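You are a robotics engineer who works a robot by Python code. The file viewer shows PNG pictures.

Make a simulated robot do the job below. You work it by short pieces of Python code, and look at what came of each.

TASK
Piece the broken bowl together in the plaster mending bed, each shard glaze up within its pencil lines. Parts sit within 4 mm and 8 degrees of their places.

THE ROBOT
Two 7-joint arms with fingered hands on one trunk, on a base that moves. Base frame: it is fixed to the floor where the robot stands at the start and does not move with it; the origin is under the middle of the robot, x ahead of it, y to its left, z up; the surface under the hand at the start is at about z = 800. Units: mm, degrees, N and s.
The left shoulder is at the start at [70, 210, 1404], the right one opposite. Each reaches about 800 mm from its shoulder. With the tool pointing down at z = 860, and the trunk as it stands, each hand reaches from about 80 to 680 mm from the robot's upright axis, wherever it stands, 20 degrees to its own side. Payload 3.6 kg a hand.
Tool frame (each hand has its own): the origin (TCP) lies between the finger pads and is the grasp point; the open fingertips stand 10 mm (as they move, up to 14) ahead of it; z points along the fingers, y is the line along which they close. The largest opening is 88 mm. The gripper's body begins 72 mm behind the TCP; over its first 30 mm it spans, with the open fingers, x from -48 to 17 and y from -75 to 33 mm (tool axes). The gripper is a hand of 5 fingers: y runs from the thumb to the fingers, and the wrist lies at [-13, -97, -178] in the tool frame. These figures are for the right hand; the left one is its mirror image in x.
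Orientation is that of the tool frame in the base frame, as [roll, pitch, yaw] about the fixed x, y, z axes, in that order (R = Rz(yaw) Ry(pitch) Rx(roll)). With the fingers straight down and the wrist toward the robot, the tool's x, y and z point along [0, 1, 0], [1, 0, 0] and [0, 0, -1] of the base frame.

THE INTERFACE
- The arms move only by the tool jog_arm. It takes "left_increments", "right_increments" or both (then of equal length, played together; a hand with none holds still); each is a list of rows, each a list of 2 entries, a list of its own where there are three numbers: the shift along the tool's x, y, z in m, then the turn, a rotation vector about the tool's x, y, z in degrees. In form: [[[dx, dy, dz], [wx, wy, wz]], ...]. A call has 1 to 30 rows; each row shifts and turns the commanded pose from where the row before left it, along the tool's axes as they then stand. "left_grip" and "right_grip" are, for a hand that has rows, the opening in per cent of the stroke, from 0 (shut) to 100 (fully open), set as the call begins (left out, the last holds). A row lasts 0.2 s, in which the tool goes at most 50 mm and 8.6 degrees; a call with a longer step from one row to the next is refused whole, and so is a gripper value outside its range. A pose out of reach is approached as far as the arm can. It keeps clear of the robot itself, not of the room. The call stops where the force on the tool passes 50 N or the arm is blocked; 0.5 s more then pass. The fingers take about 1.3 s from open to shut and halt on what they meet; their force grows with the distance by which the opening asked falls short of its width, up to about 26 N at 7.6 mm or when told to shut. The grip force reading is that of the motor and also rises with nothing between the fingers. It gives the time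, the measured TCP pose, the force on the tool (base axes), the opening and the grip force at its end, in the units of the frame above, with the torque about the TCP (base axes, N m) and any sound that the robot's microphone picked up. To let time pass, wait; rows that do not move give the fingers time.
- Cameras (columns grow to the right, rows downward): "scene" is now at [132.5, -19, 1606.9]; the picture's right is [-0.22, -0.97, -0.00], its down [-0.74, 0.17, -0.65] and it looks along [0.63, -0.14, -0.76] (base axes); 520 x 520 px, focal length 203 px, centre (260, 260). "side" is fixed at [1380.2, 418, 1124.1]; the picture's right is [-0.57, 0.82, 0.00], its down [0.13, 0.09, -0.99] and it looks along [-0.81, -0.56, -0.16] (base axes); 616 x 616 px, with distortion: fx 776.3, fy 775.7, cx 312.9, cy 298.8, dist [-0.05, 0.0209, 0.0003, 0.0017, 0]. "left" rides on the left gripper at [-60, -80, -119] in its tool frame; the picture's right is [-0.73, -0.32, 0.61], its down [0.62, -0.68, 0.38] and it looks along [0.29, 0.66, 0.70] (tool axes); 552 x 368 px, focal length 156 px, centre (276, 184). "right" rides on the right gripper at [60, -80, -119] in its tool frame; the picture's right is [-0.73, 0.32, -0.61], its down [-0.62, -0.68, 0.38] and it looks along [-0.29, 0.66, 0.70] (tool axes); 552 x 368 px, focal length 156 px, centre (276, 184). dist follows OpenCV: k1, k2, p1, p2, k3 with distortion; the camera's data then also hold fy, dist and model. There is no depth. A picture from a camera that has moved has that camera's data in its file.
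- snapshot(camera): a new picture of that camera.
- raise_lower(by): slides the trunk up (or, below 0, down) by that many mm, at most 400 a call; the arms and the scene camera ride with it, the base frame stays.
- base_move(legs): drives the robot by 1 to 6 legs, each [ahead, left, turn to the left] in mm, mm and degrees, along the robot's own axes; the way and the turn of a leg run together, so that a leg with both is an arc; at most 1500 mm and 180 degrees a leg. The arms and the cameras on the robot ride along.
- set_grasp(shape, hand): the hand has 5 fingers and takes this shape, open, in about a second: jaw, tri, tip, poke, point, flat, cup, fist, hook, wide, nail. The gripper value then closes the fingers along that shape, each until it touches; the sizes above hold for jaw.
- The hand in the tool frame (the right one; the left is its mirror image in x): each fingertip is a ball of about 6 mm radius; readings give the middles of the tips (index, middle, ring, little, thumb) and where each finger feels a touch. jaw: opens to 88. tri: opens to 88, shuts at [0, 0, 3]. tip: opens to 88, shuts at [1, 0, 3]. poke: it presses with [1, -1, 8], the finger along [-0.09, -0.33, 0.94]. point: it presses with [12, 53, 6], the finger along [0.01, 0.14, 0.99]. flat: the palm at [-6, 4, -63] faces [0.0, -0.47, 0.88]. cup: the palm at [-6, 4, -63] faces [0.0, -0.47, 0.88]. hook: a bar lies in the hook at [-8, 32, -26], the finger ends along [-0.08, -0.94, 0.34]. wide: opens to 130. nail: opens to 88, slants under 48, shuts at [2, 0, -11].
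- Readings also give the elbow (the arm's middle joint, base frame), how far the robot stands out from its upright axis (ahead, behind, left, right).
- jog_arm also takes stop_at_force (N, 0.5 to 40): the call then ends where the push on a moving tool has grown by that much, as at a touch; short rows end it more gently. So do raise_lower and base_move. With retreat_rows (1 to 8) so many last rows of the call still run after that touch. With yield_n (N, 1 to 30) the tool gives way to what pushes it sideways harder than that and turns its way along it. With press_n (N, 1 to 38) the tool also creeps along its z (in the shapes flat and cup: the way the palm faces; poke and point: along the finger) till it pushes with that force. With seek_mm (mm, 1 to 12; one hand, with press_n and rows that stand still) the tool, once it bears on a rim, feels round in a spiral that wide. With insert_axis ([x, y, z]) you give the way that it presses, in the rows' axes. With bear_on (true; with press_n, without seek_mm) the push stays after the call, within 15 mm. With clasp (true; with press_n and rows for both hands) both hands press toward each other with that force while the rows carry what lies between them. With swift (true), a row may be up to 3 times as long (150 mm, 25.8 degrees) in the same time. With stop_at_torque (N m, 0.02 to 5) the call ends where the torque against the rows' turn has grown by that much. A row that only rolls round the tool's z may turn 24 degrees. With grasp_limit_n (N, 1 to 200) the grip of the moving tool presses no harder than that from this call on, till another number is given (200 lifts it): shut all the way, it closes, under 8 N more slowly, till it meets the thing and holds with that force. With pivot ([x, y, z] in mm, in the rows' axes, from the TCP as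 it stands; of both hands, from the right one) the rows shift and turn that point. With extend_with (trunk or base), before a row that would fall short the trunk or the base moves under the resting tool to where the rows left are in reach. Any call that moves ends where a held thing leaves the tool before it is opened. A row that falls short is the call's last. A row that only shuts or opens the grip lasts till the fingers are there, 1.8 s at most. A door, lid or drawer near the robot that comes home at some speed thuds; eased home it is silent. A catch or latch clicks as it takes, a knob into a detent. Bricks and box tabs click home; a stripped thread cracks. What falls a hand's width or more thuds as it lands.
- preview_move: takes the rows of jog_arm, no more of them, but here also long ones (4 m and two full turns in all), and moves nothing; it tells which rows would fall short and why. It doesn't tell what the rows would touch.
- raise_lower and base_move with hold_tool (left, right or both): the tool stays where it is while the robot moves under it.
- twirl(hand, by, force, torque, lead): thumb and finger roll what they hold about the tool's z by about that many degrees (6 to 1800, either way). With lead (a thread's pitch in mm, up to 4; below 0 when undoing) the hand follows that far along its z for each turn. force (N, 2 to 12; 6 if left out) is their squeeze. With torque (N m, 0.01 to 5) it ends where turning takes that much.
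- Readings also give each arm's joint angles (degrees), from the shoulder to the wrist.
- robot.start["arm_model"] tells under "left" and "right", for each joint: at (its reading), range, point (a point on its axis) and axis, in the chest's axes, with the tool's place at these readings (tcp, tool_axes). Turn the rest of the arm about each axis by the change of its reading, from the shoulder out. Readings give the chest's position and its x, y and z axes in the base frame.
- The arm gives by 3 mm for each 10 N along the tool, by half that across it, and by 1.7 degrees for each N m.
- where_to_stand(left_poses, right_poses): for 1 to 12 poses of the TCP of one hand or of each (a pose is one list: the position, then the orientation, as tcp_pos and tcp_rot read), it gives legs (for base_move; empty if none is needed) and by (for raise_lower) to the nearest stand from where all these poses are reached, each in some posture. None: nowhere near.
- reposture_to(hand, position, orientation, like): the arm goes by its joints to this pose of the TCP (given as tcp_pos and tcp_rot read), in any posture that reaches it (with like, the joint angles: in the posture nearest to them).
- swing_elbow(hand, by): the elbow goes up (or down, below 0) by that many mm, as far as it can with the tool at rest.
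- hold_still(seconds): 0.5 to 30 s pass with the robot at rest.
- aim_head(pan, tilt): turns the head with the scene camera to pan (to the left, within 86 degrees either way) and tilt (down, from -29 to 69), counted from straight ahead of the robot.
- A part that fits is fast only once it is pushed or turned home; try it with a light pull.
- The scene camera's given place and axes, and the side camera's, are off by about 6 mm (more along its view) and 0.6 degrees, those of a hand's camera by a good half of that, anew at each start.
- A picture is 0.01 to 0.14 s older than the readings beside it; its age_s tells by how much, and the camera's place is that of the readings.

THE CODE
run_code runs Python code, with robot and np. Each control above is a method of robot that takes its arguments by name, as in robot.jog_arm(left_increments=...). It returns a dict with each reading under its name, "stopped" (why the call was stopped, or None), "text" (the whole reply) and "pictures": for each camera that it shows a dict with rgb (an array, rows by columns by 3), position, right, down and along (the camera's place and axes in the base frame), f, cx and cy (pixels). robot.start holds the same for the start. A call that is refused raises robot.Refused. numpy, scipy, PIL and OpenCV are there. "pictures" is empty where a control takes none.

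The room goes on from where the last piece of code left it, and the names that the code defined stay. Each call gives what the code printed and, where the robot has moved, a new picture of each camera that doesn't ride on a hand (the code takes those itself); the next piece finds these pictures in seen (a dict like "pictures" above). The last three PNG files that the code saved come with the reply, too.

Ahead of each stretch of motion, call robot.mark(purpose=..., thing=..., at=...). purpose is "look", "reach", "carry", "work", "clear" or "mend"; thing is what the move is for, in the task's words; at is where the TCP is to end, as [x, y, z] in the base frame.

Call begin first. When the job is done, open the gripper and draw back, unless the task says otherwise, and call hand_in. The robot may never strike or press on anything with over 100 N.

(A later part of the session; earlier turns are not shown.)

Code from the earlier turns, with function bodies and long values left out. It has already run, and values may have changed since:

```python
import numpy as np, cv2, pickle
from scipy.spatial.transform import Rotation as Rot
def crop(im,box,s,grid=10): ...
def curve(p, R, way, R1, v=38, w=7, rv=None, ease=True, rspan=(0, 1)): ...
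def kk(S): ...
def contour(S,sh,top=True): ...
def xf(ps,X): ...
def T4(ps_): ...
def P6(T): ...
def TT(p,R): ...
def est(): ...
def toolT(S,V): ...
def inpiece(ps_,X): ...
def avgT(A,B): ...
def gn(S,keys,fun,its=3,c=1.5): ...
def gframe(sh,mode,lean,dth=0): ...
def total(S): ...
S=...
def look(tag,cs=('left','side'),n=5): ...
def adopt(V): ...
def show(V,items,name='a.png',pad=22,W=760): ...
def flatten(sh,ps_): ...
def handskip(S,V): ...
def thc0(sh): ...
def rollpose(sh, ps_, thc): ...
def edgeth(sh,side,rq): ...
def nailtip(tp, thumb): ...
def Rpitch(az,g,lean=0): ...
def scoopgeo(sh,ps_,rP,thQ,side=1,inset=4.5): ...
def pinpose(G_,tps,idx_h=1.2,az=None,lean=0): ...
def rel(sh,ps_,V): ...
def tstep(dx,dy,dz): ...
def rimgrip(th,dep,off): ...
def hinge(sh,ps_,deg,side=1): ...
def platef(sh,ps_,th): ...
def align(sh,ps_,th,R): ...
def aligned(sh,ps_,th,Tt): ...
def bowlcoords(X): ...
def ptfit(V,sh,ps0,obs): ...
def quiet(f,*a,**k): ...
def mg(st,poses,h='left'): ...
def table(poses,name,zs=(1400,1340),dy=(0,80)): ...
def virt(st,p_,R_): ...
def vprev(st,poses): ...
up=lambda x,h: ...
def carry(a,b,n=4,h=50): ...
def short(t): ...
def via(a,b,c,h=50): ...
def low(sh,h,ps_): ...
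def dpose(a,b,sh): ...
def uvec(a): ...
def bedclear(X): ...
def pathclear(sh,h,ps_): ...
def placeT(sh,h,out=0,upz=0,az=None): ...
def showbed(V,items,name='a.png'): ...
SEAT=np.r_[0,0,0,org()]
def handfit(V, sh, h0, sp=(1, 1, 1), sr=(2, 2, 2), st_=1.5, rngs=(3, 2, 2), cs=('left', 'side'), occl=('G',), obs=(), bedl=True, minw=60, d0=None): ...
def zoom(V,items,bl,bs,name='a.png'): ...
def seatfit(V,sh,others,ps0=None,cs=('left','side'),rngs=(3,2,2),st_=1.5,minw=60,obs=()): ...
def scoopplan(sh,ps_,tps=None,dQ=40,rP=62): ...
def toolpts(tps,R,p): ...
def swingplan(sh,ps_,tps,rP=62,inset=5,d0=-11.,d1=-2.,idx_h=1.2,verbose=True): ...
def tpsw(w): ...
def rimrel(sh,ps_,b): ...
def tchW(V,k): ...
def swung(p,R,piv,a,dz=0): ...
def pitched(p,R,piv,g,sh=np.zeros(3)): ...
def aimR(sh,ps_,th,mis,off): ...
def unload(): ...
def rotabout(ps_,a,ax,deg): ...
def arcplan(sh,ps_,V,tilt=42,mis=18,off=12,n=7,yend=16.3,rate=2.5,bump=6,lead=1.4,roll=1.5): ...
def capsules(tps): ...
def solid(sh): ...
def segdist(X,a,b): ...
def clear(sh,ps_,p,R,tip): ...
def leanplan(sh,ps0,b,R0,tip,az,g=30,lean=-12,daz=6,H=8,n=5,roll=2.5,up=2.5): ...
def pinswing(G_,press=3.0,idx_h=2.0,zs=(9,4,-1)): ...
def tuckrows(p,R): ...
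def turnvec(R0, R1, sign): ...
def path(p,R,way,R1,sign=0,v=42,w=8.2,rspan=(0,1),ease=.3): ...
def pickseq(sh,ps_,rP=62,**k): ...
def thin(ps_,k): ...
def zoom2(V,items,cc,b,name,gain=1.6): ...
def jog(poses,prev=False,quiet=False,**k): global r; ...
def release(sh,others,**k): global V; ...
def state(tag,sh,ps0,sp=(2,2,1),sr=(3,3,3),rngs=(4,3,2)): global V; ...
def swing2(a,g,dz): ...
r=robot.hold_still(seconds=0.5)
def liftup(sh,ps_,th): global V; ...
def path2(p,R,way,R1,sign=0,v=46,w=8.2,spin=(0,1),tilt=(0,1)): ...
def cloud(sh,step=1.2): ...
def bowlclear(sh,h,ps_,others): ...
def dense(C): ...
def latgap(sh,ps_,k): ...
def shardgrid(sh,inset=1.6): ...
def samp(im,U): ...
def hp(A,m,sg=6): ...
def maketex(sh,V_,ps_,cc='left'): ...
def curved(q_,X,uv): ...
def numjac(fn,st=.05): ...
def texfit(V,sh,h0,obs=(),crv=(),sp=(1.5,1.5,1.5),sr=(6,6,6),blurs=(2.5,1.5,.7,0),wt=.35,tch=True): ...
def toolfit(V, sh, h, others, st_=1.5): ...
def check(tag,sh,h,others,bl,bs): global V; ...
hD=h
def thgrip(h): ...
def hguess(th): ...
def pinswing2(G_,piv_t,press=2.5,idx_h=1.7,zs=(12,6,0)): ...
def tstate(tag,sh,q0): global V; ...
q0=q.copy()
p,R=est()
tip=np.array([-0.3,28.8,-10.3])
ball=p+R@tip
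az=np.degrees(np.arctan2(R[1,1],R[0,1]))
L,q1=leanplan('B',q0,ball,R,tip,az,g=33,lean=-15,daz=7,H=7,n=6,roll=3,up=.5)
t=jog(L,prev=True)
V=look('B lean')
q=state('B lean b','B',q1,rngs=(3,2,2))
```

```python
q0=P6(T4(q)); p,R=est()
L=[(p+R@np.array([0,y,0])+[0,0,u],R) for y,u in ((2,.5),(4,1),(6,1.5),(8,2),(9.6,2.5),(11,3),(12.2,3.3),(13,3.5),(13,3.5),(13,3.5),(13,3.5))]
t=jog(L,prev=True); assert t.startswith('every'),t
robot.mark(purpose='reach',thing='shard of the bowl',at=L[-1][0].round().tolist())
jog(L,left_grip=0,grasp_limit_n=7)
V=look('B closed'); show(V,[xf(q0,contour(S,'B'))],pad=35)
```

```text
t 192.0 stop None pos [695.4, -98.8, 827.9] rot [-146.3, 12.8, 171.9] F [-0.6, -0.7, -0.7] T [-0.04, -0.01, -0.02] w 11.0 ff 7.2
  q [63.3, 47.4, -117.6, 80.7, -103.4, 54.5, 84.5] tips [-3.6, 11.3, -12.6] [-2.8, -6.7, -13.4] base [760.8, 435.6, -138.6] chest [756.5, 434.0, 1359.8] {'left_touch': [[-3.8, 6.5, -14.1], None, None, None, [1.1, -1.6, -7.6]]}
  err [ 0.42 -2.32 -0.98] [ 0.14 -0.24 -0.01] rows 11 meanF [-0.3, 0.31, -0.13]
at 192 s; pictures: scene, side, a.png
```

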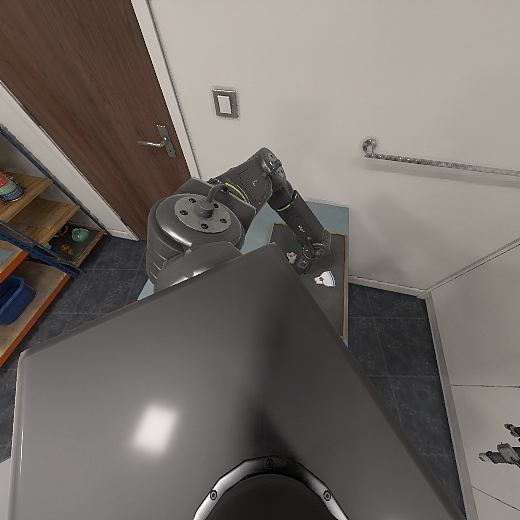

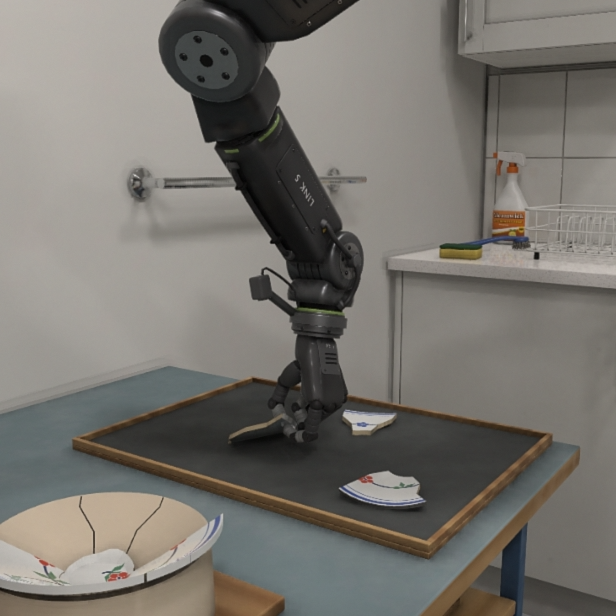

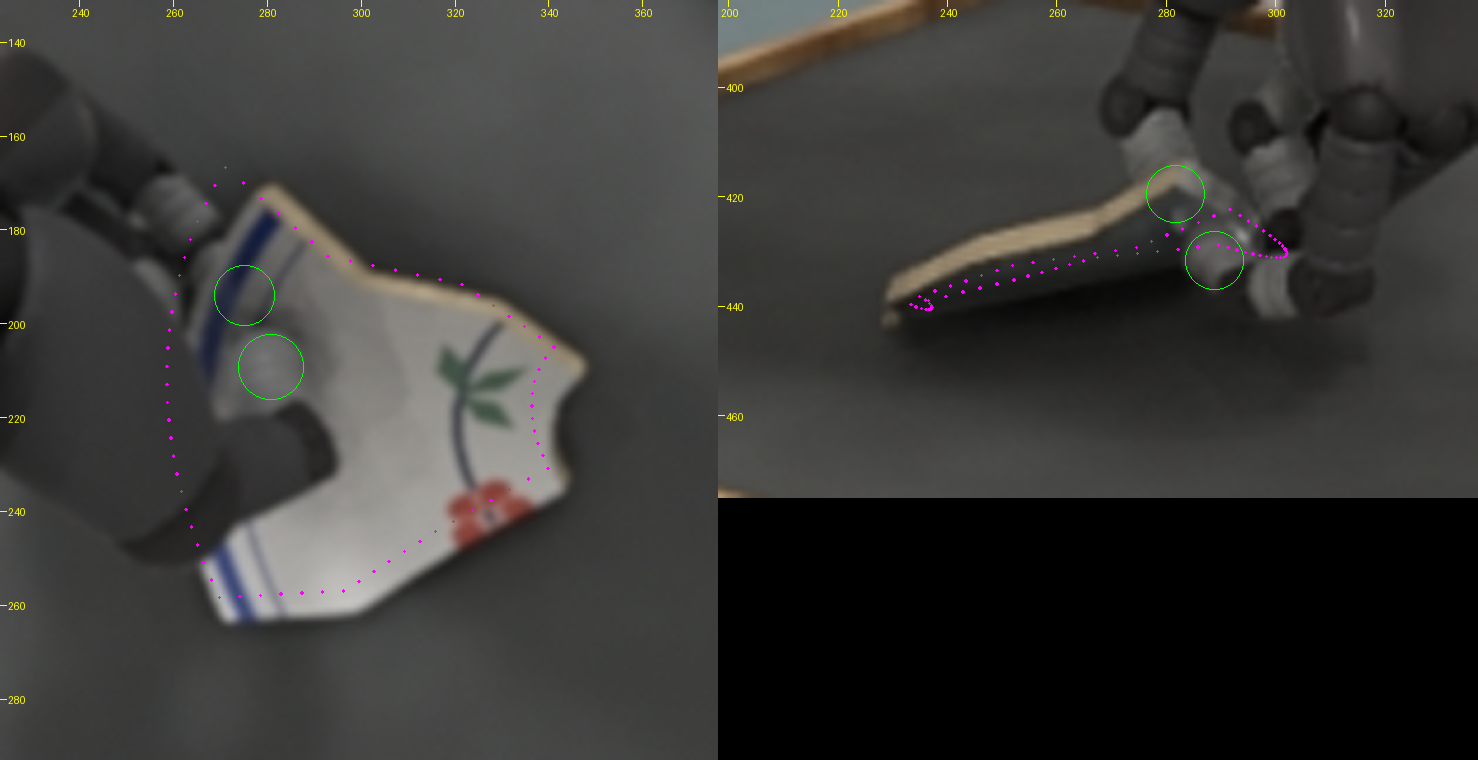

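```python
qa=ptfit(V,'B',q0,[('left','Rr',(279,173.5)),('left','Ri',(346,210.5)),('left','Li',(343,235.5)),('left','Lr',(270,263.7)),('side','Rr',(281.5,413.8)),('side','Lib',(229.5,443.5))])
q=state('B closed b','B',qa,rngs=(2,2,2),sp=(1,1,1),sr=(1.5,1.5,1.5))
```

```text
pt res [ 0.66 -0.89  0.41  0.87 -0.77  0.26  0.95  0.13  1.75 -0.63 -0.1   0.68]
fit B shift [-0.34  0.03 -0.26] turn [-0.29 -2.19  0.24] tool [ 0.16 -0.02  0.12  0.    0.   -0.  ] n [37, 0]  rms 0.33
index: th 253.5 depth 6.5 height -5.5 | thumb: th 255.4 depth 12.4 height 11.4 | low line 327.8 tilt 32.8 tips over tray [26.12 36.37]
depth,th,gap,ball [  3.87 250.45  35.03  26.12] clear [-0.1 -2.3] mis,off [23. 28.] corners [13. 26. 32. 47.  2. -0. -0. -0.]
0 [[253.28   7.26  -0.51  83.6   38.71]]
4 [[259.54  12.68   4.62  76.29  40.23]]
at 192 s; pictures: a.png
```

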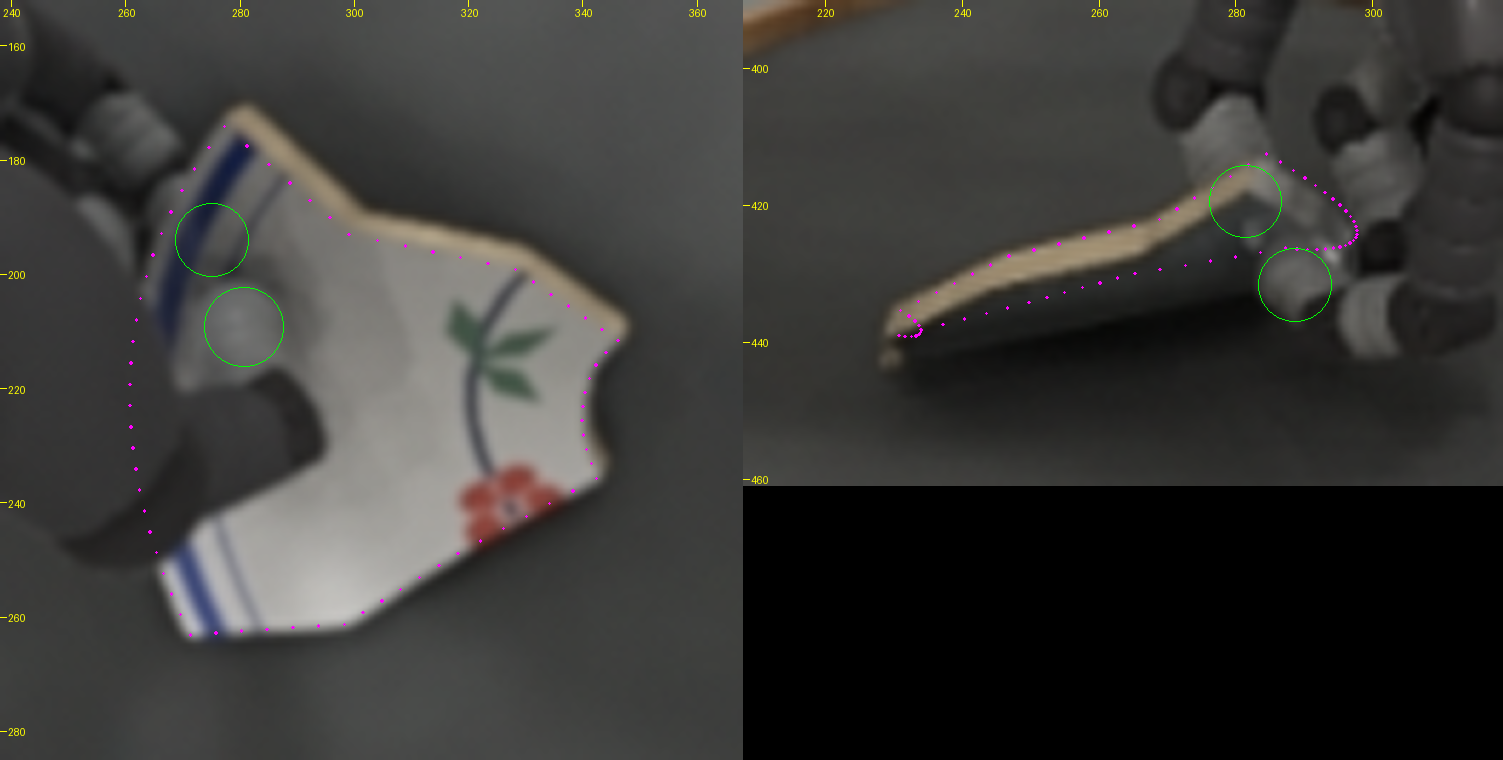

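```python
q0=q.copy(); g1=liftup('B',q0,254); h=P6(np.linalg.inv(toolT(S,V))@T4(g1)); print(r['left_touch'])
```

```text
t 194.0 stop None pos [705.5, -111.2, 877.9] rot [-146.3, 12.7, 171.9] F [-0.3, 0.6, -0.5] T [-0.04, -0.01, 0.01] w 3.7 ff 11.2
  q [69.2, 54.6, -116.7, 89.6, -103.4, 59.9, 83.8] tips [-3.1, 8.7, -12.0] [-2.0, -5.7, -12.1] base [760.8, 435.6, -138.6] chest [756.7, 433.9, 1359.8] {'left_touch': [[-0.4, 3.8, -8.0], None, None, None, [-1.4, -0.4, -7.4]]}
  err [ 2.44 -0.19 -0.63] [ 0.1  -0.09  0.01] rows 7 meanF None
[[-0.4, 3.8, -8.0], None, None, None, [-1.4, -0.4, -7.4]]
at 194 s; pictures: scene, side, a.png
```

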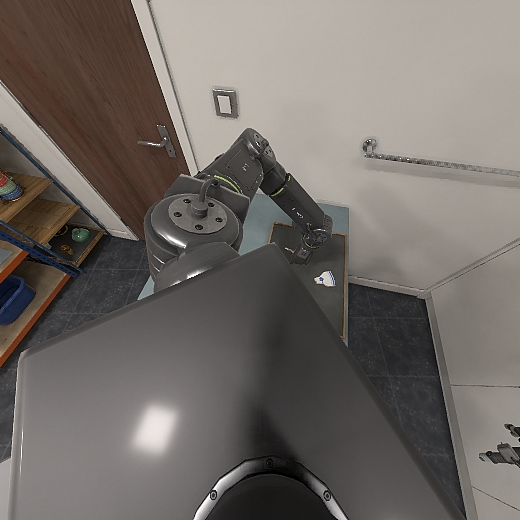

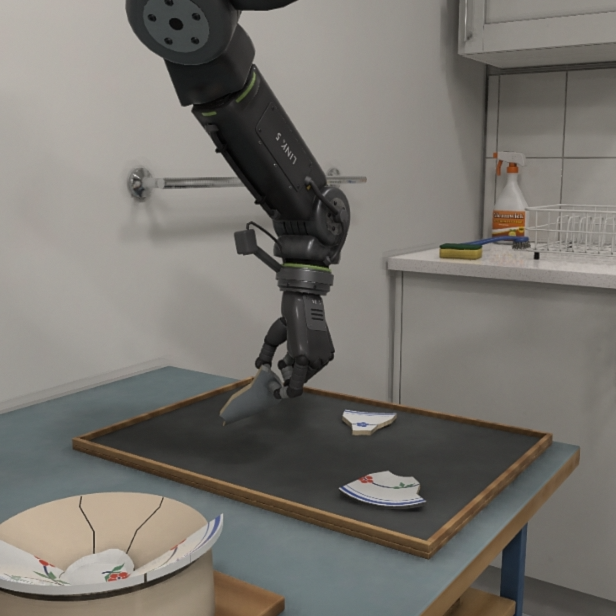

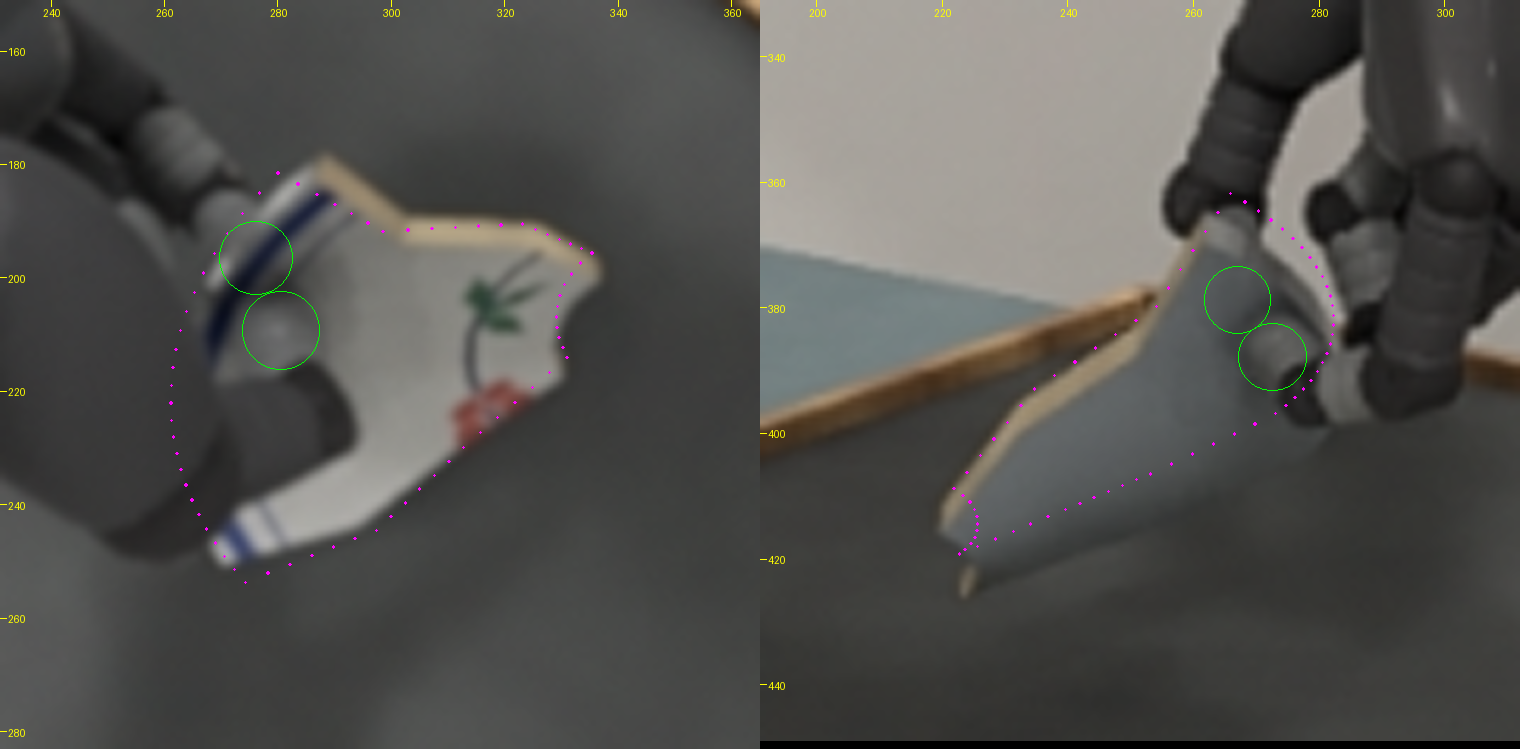

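```python
obs=[('left','Rr',(288,182.5)),('left','Rrb',(288.3,178.3)),('left','Ri',(335.5,201.5)),('left','Li',(330,217.7)),('left','Lr',(271,250.7)),('side','Rrb',(261.5,368.5)),('side','Lib',(223.7,426)),('side','Rib',(219.5,415.5))]
qa=ptfit(V,'B',g1,obs); h=P6(np.linalg.inv(toolT(S,V))@T4(qa))
q,h=texfit(V,'B',h,obs,blurs=(1.5,.7,0)); show(V,[xf(q,contour(S,'B'))],pad=25)
print(h,hD,align('B',q,thgrip(h),toolT(S,V)[:3,:3]),thgrip(h))
pp,RR=placeT('B',h,5,17); print(pp,Rot.from_matrix(RR).as_euler('xyz',degrees=True))
```

```text
pt res [-0.71  0.18  0.32  0.06  1.01 -0.73 -0.58  0.23 -0.57  0.25 -0.43  0.16 -0.44 -0.02  0.28  0.25]
texfit inhand [ 0.05  0.38 -0.17  0.18 -0.15  0.02] rms 0.48 obs [array([-1.2, -0.3]), array([-0.2, -0.3]), array([ 0.9, -1. ]), array([-0.6,  0. ]), array([-0.7, -0. ]), array([-0.1,  0.3]), array([-0.4, -0.1]), array([0.4, 0.2])] touch [[259.1, 11.8, -0.4], [258.6, 13.0, 3.7]]
  to seat: radial 60.8 tang -346.5 over-surface -39.6 turn [  50.95   18.17 -144.3 ]
[  2.08  -0.49   0.71 -44.7  -10.69  66.2 ] [  1.53   1.4   -0.71 -42.74   2.32  70.17] (np.float64(3.2759794520337304), np.float64(29.184503958912998)) 256.89837405950993
[1039.01  -68.47  893.87] [-119.68  -17.62  -36.92]
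at 194 s; pictures: a.png
```

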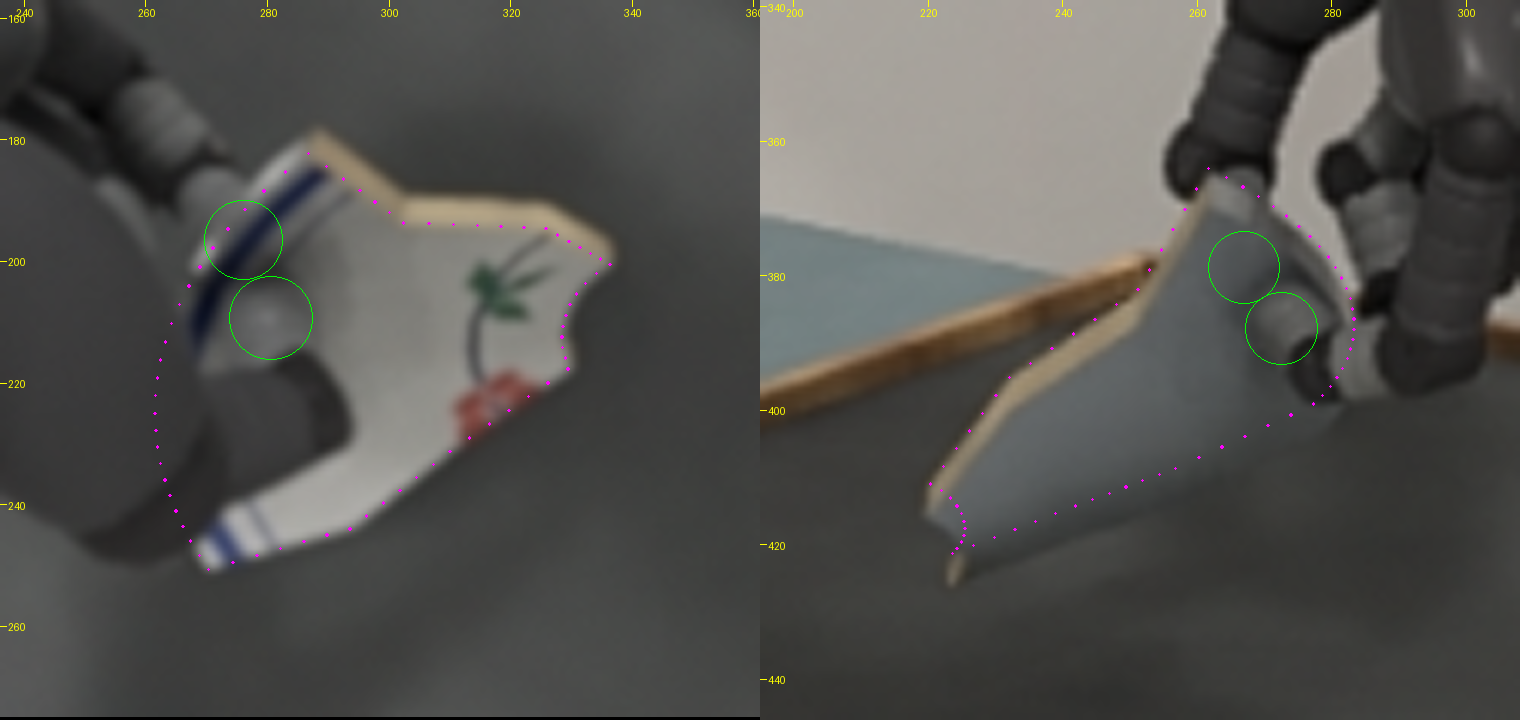

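```python
adopt(V); hB0=h.copy()
def sagged(sh,h,deg):
    # in-hand pose after the inner end has drooped by deg about the pinch
    th=thgrip(h); c=inpiece(h,np.array([-2,1,-11.]))[0]; ax=np.cross([0,0,1],uvec(th)); Rr=Rot.from_rotvec(-ax*np.radians(deg)).as_matrix()
    return P6(T4(h)@TT(c-Rr@c,Rr))
hs=sagged('B',h,7)
pp,RR=placeT('B',hs,5,17); print(pp,Rot.from_matrix(RR).as_euler('xyz',degrees=True),'inner end z unsagged/sagged',low('B',h,[(pp,RR)]),low('B',hs,[(pp,RR)]))
p,R=est()
C_=path(p,R,[p+[45,0,30],[880,-125,925],pp+[-35,-25,40],pp+[-3,-6,14],pp],RR,sign=-1,w=8.55,rspan=(0,1))
print(len(C_),turnvec(R,RR,-1))
print(bowlclear('B',h,C_,'GFCD'),bowlclear('B',sagged('B',h,12),C_,'GFCD')[0], low('B',h,C_).round(),pathclear('B',sagged('B',h,12),C_).round())
pf,Rf=placeT('B',hs)
print(jog(thin(C_,2)+[(pf,Rf),(pf+Rf@[0,0,-33]+[0,0,14],Rf)],prev=True))
```

```text
[1039.1   -68.08  894.86] [-113.06  -14.68  -38.76] inner end z unsagged/sagged [868.05] [860.57]
27 (np.float64(-3.665475103843103), array([-0.51,  0.54, -0.  ]))
[[305. 304. 298. 292. 286. 278. 269. 259. 247. 233. 218. 201. 183. 164. 143. 124. 109.  99.  90.  78.  66.  54.  43.  33.  26.  19.  13.]
 [295. 285. 276. 266. 256. 245. 232. 220. 205. 190. 176. 164. 155. 149. 139. 125. 113. 104.  97.  93.  90.  84.  77.  70.  65.  62.  60.]] [299. 298. 297. 293. 287. 279. 271. 261. 249. 235. 219. 202. 183. 163. 142. 123. 107.  96.  85.  77.  64.  52.  40.  29.  21.  14.   7.] [839. 845. 851. 858. 863. 868. 871. 874. 877. 879. 882. 884. 886. 889. 892. 894. 897. 899. 901. 902. 903. 900. 893. 886. 880. 874. 868.] [247. 245. 243. 238. 231. 223. 215. 205. 193. 179. 163. 146. 127. 107.  87.  69.  57.  45.  38.  28.  20.  18.  14.  14.  14.  13.  10.]
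every row is in reach
left fingertips at the last pose, as now bent (base frame): [[1007.0, -95.0, 898.0], [991.0, -121.0, 924.0], [998.0, -132.0, 932.0], [1002.0, -140.0, 937.0], [1009.0, -89.0, 912.0]]
at 194 s; pictures: scene, side
```

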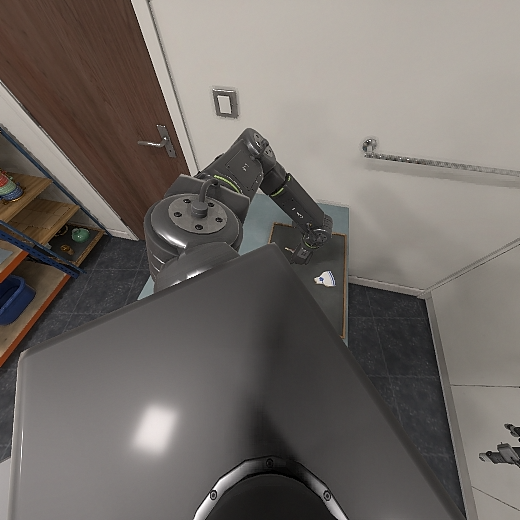

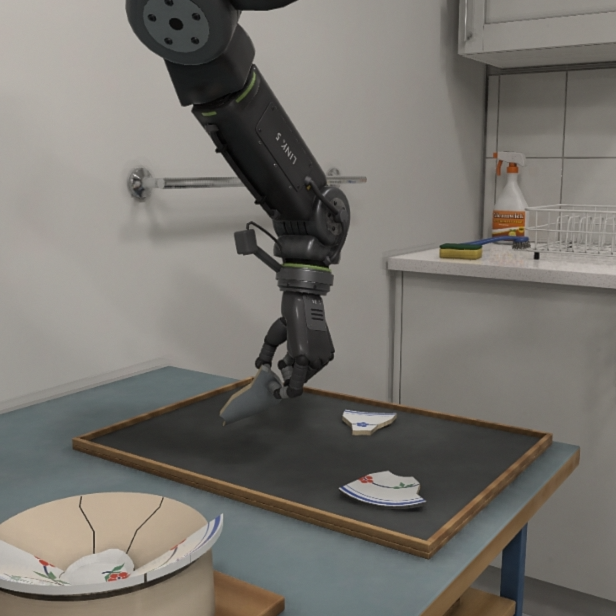

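```python
C_=path(p,R,[p+[45,0,30],[880,-125,925],pp+[-35,-25,40],pp+[-3,-6,14],pp],RR,sign=-1,w=8.55,rspan=(0,.9))
print(len(C_),bowlclear('B',sagged('B',h,12),C_,'GFCD')[0][-8:],pathclear('B',sagged('B',h,12),C_).round()[-10:])
assert len(C_)<=30
t=jog(C_,prev=True); assert t.startswith('every'),t
robot.mark(purpose='carry',thing='shard of the bowl',at=pf.round().tolist())
jog(C_,left_grip=0,grasp_limit_n=13)
V=look('B hoverbed'); q=P6(toolT(S,V)@T4(hs)); showbed(V,[xf(q,contour(S,'B'))]+[xf(S['b'+o],contour(S,o)) for o in 'GFCD'])
```

```text
30 [62. 52. 40. 29. 20. 16. 11.  7.] [34. 23. 22. 22. 22. 23. 23. 19. 15. 10.]
t 201.1 stop None pos [1039.3, -68.7, 896.1] rot [-113.2, -14.5, -39.1] F [0.3, 0.3, -0.9] T [-0.02, 0.02, -0.02] w 1.8 ff 12.9
  q [63.7, 82.1, -128.9, 80.5, -91.7, 57.3, -163.3] tips [-2.9, 8.5, -10.9] [-2.8, -3.6, -11.5] base [760.8, 435.6, -138.6] chest [758.4, 431.9, 1358.8] {'left_touch': [[-2.9, 5.1, -10.8], None, None, None, [-2.9, -0.1, -12.8]]}
  err [ 0.2  -0.62  1.24] [ 0.01  0.23 -0.37] rows 30 meanF None
at 201 s; pictures: scene, side, a.png
```

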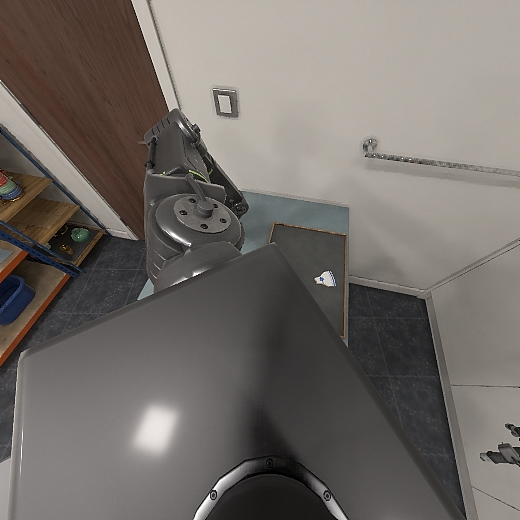

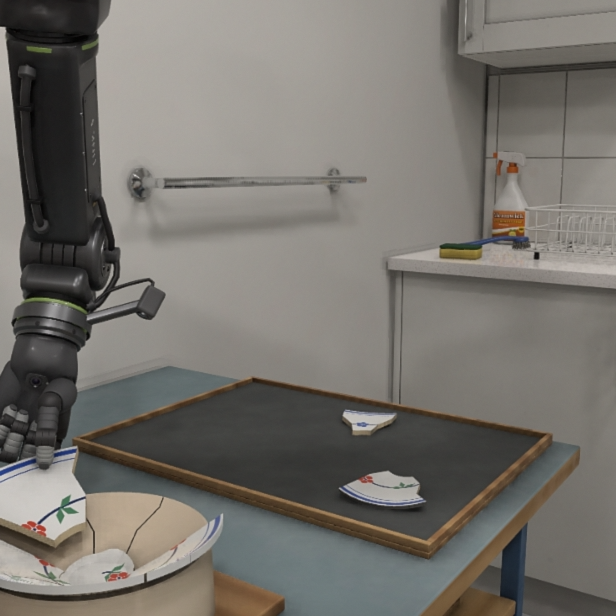

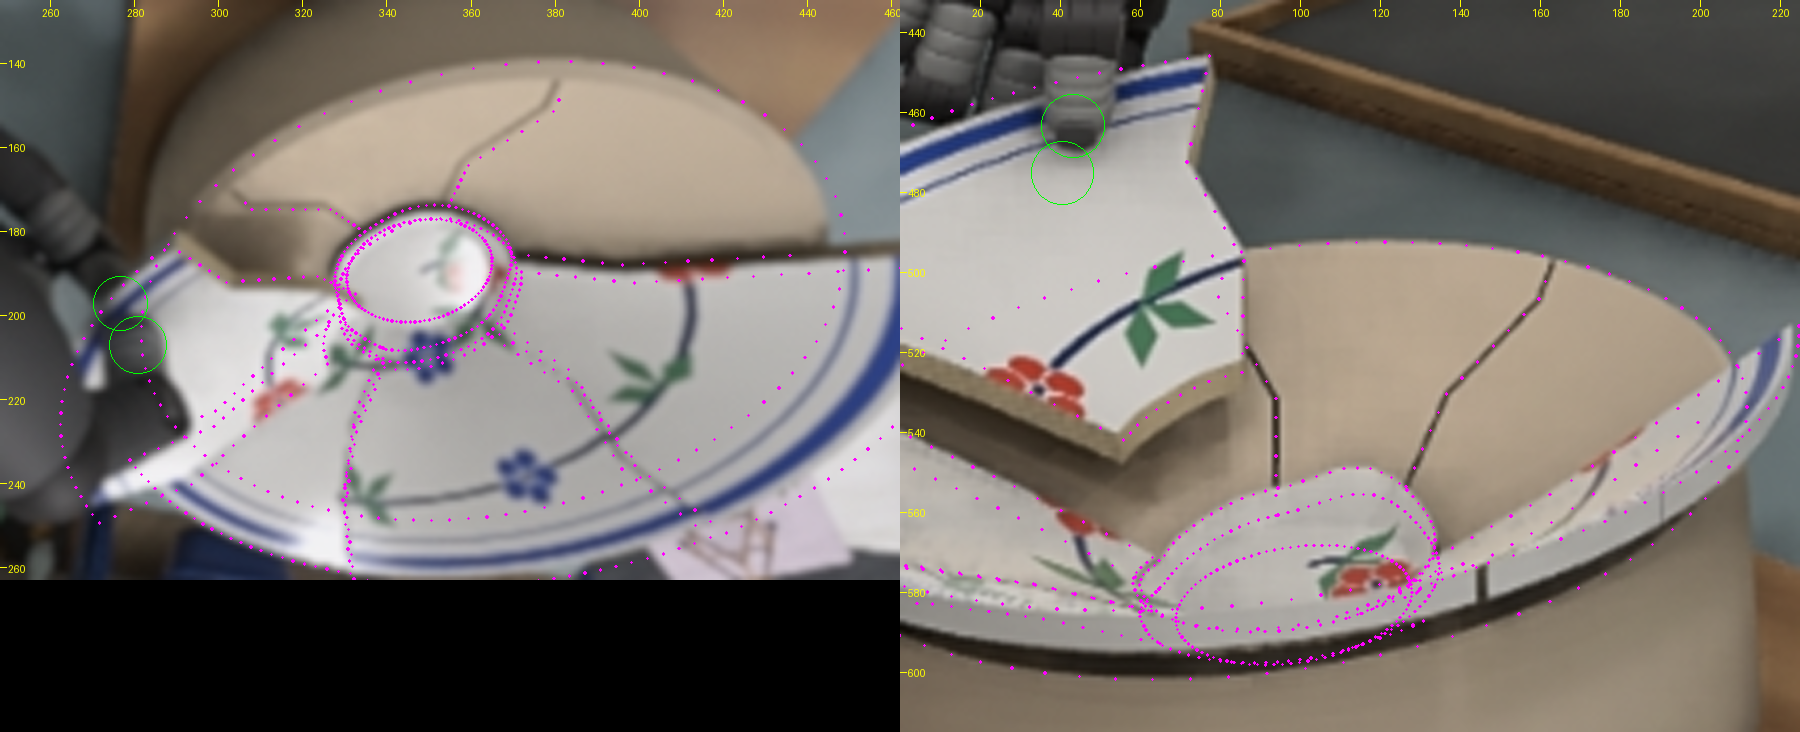

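```python
crop(V['side']['rgb']*1.2,(0,435,110,560),7).save('c.png')
qa=ptfit(V,'B',q,[('side','Rr',(77.3,446.3)),('side','Ri',(85.6,521.3)),('side','Li',(54.5,540)),('side','Lib',(55.5,547.7)),('left','Rr',(290,184)),('left','Lr',(271,246))])
h=P6(np.linalg.inv(toolT(S,V))@T4(qa))
toolfit(V,'B',h,'GFCD')
obs=[('side','Rr',(77.3,446.3)),('side','Ri',(85.6,521.3)),('side','Li',(54.5,540)),('side','Lib',(55.5,547.7))]
q,h=texfit(V,'B',h,obs,blurs=(1.5,.7,0)); print({k:round(latgap('B',q,k),1) for k in 'GF'})
zoom2(V,[xf(q,contour(S,'B'))],'left',(255,165,350,260),'a.png',1.1)
zoom2(V,[xf(q,contour(S,'B')),xf(q,contour(S,'B',False))],'side',(0,435,110,560),'b.png',1.2)
```

```text
pt res [ 0.18  0.39  0.13  0.98  0.34 -0.25  0.56 -0.28 -0.22  0.7  -1.45  0.38]
tool [0.28 0.59 0.82 0.85 0.18 0.12] n 16 [24, 16, 23, 20] rms 0.58
texfit inhand [ 0.29  0.97 -0.14 -0.56  0.45  0.74] rms 0.52 obs [array([-0.4, -0. ]), array([-0.6,  0.3]), array([-0.7, -0.5]), array([-0.3, -0.6])] touch [[256.3, 9.4, -0.1], [255.2, 7.6, 4.9]]
  to seat: radial 5.4 tang 1.9 over-surface 17.2 turn [ 6.49  2.82 -3.68]
{'G': 1.5, 'F': -0.9}
at 201 s; pictures: c.png, a.png, b.png
```

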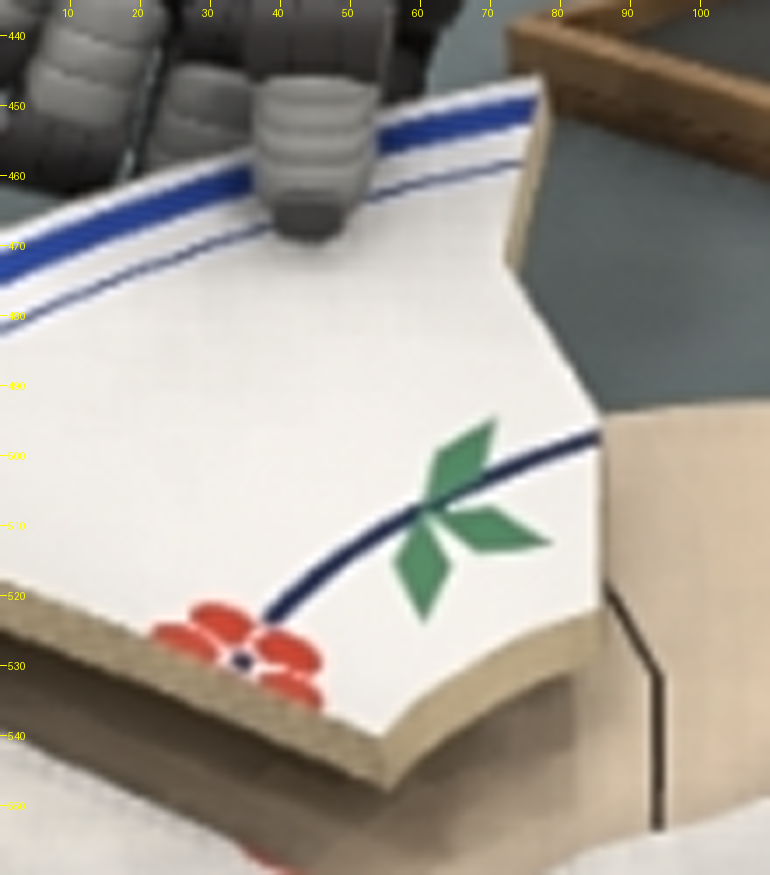

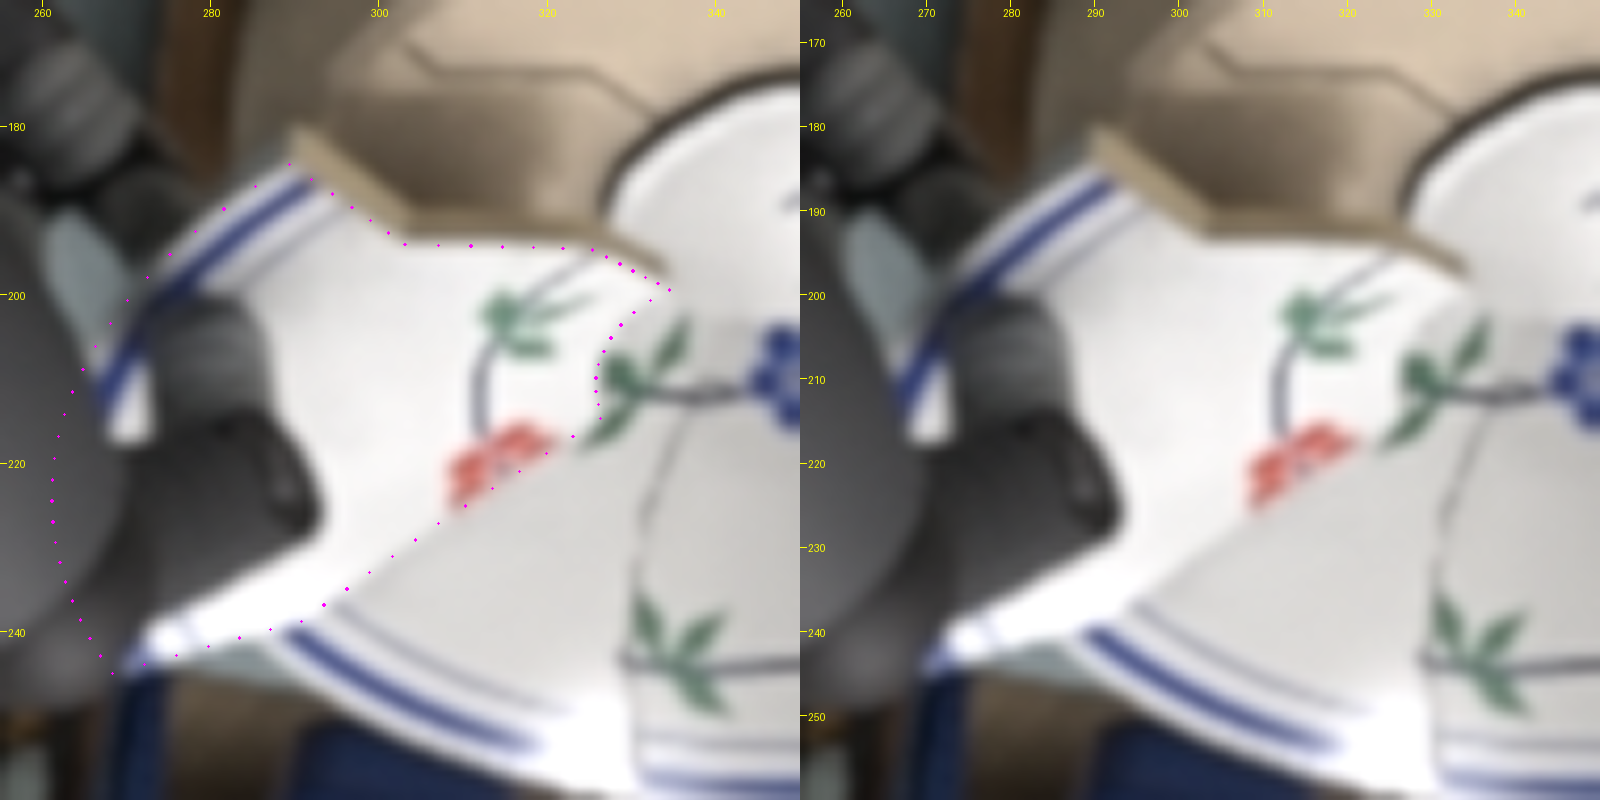

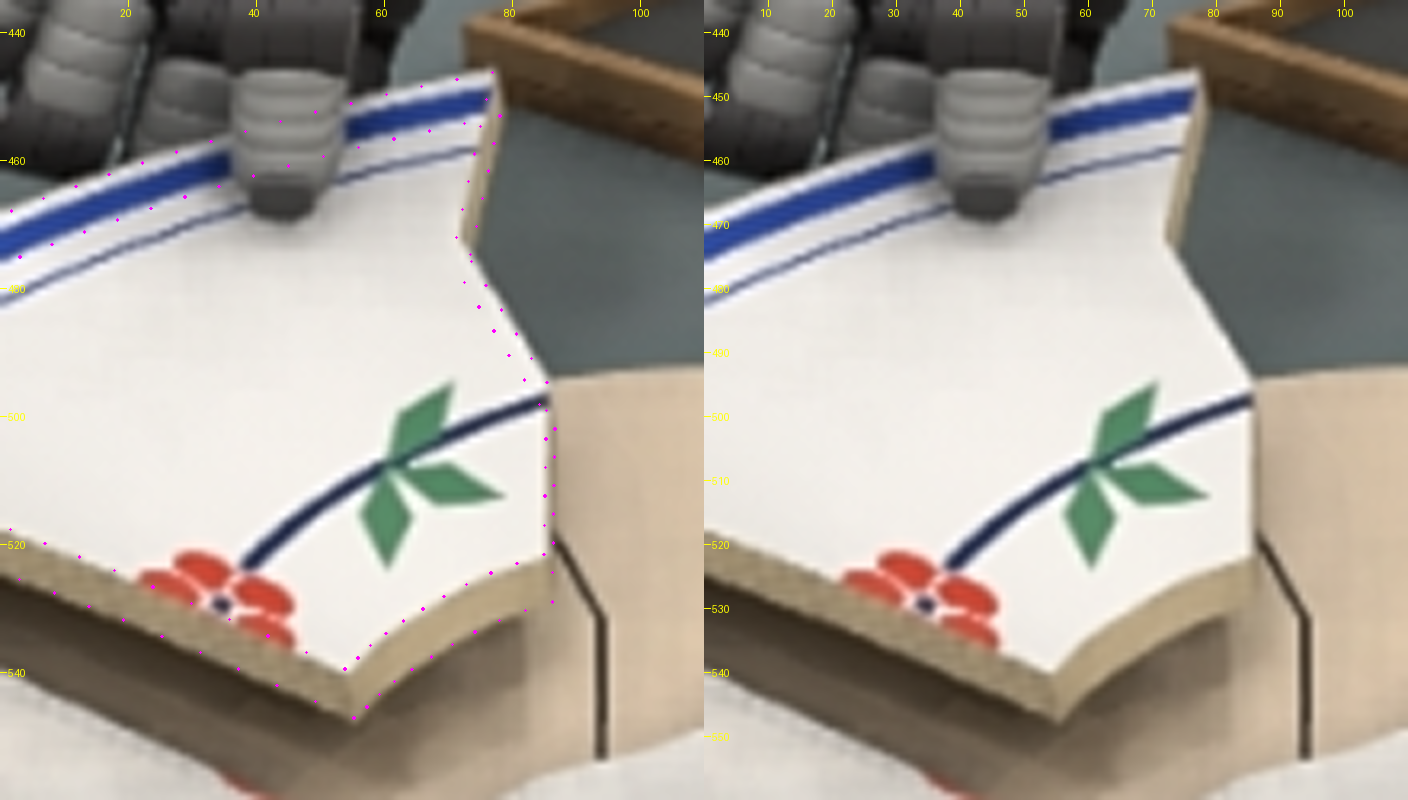

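```python
adopt(V); p,R=est(); pa,Ra=placeT('B',h,4,7)
L=curve(p,R,[pa],Ra,v=4,w=2.5); print(len(L),bowlclear('B',h,L,'GFCD'),pathclear('B',h,L))
pf,Rf=placeT('B',h)
t=jog(L+[(pf,Rf),(pf+Rf@[0,0,-33]+[0,0,14],Rf)],prev=True); assert t.startswith('every'),t
robot.mark(purpose='carry',thing='shard of the bowl',at=pf.round().tolist())
jog(L)
def sidefit(V,sh,h,others,rngs=(3,2)):
    # tool pose from the bed, then the shard's pose from its pattern and the edges that the side camera sees
    toolfit(V,sh,h,others); q,h=quiet(texfit,V,sh,h,blurs=(1.5,.7,0),sr=(3,3,3)); return q,h
V=look('B over'); q,h=sidefit(V,'B',h,'GFCD')
e,w=dpose(q,SEAT,'B'); u=uvec(thc0('B')); print('radial %.1f tang %.1f over %.1f'%(e@u,e@np.cross([0,0,1],u),e[2]-kk(S)*(e@u)),w,{k:round(latgap('B',q,k),1) for k in 'GF'})
zoom2(V,[xf(q,contour(S,'B'))],'left',(255,165,350,260),'a.png',1.1)
zoom2(V,[xf(q,contour(S,'B')),xf(q,contour(S,'B',False))],'side',(0,455,110,580),'b.png',1.2)
```

```text
4 [[ 5.  3.  2.  1.]
 [60. 60. 60. 61.]] [13.42 10.97  8.94  7.  ]
t 202.5 stop None pos [1037.6, -67.2, 885.6] rot [-116.7, -20.6, -34.2] F [0.5, 0.0, -0.1] T [-0.02, 0.06, 0.03] w 2.1 ff 13.2
  q [62.7, 81.4, -129.4, 82.4, -97.5, 55.4, -150.4] tips [-2.9, 8.5, -10.9] [-2.8, -3.6, -11.5] base [760.8, 435.6, -138.6] chest [758.3, 431.9, 1358.8] {'left_touch': [[-3.5, 5.1, -10.5], None, None, None, [-3.2, 0.4, -11.7]]}
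  err [-0.47 -0.29 -0.45] [-0.63 -0.26 -0.03] rows 4 meanF None
tool [-0.69  0.4  -0.26  0.25 -0.02  0.16] n 9 [19, 18, 17, 23] rms 0.43
radial 2.0 tang 0.5 over 3.9 [-1.99 -1.42  2.58] {'G': 2.5, 'F': -0.8}
at 203 s; pictures: scene, side, a.png, b.png
```

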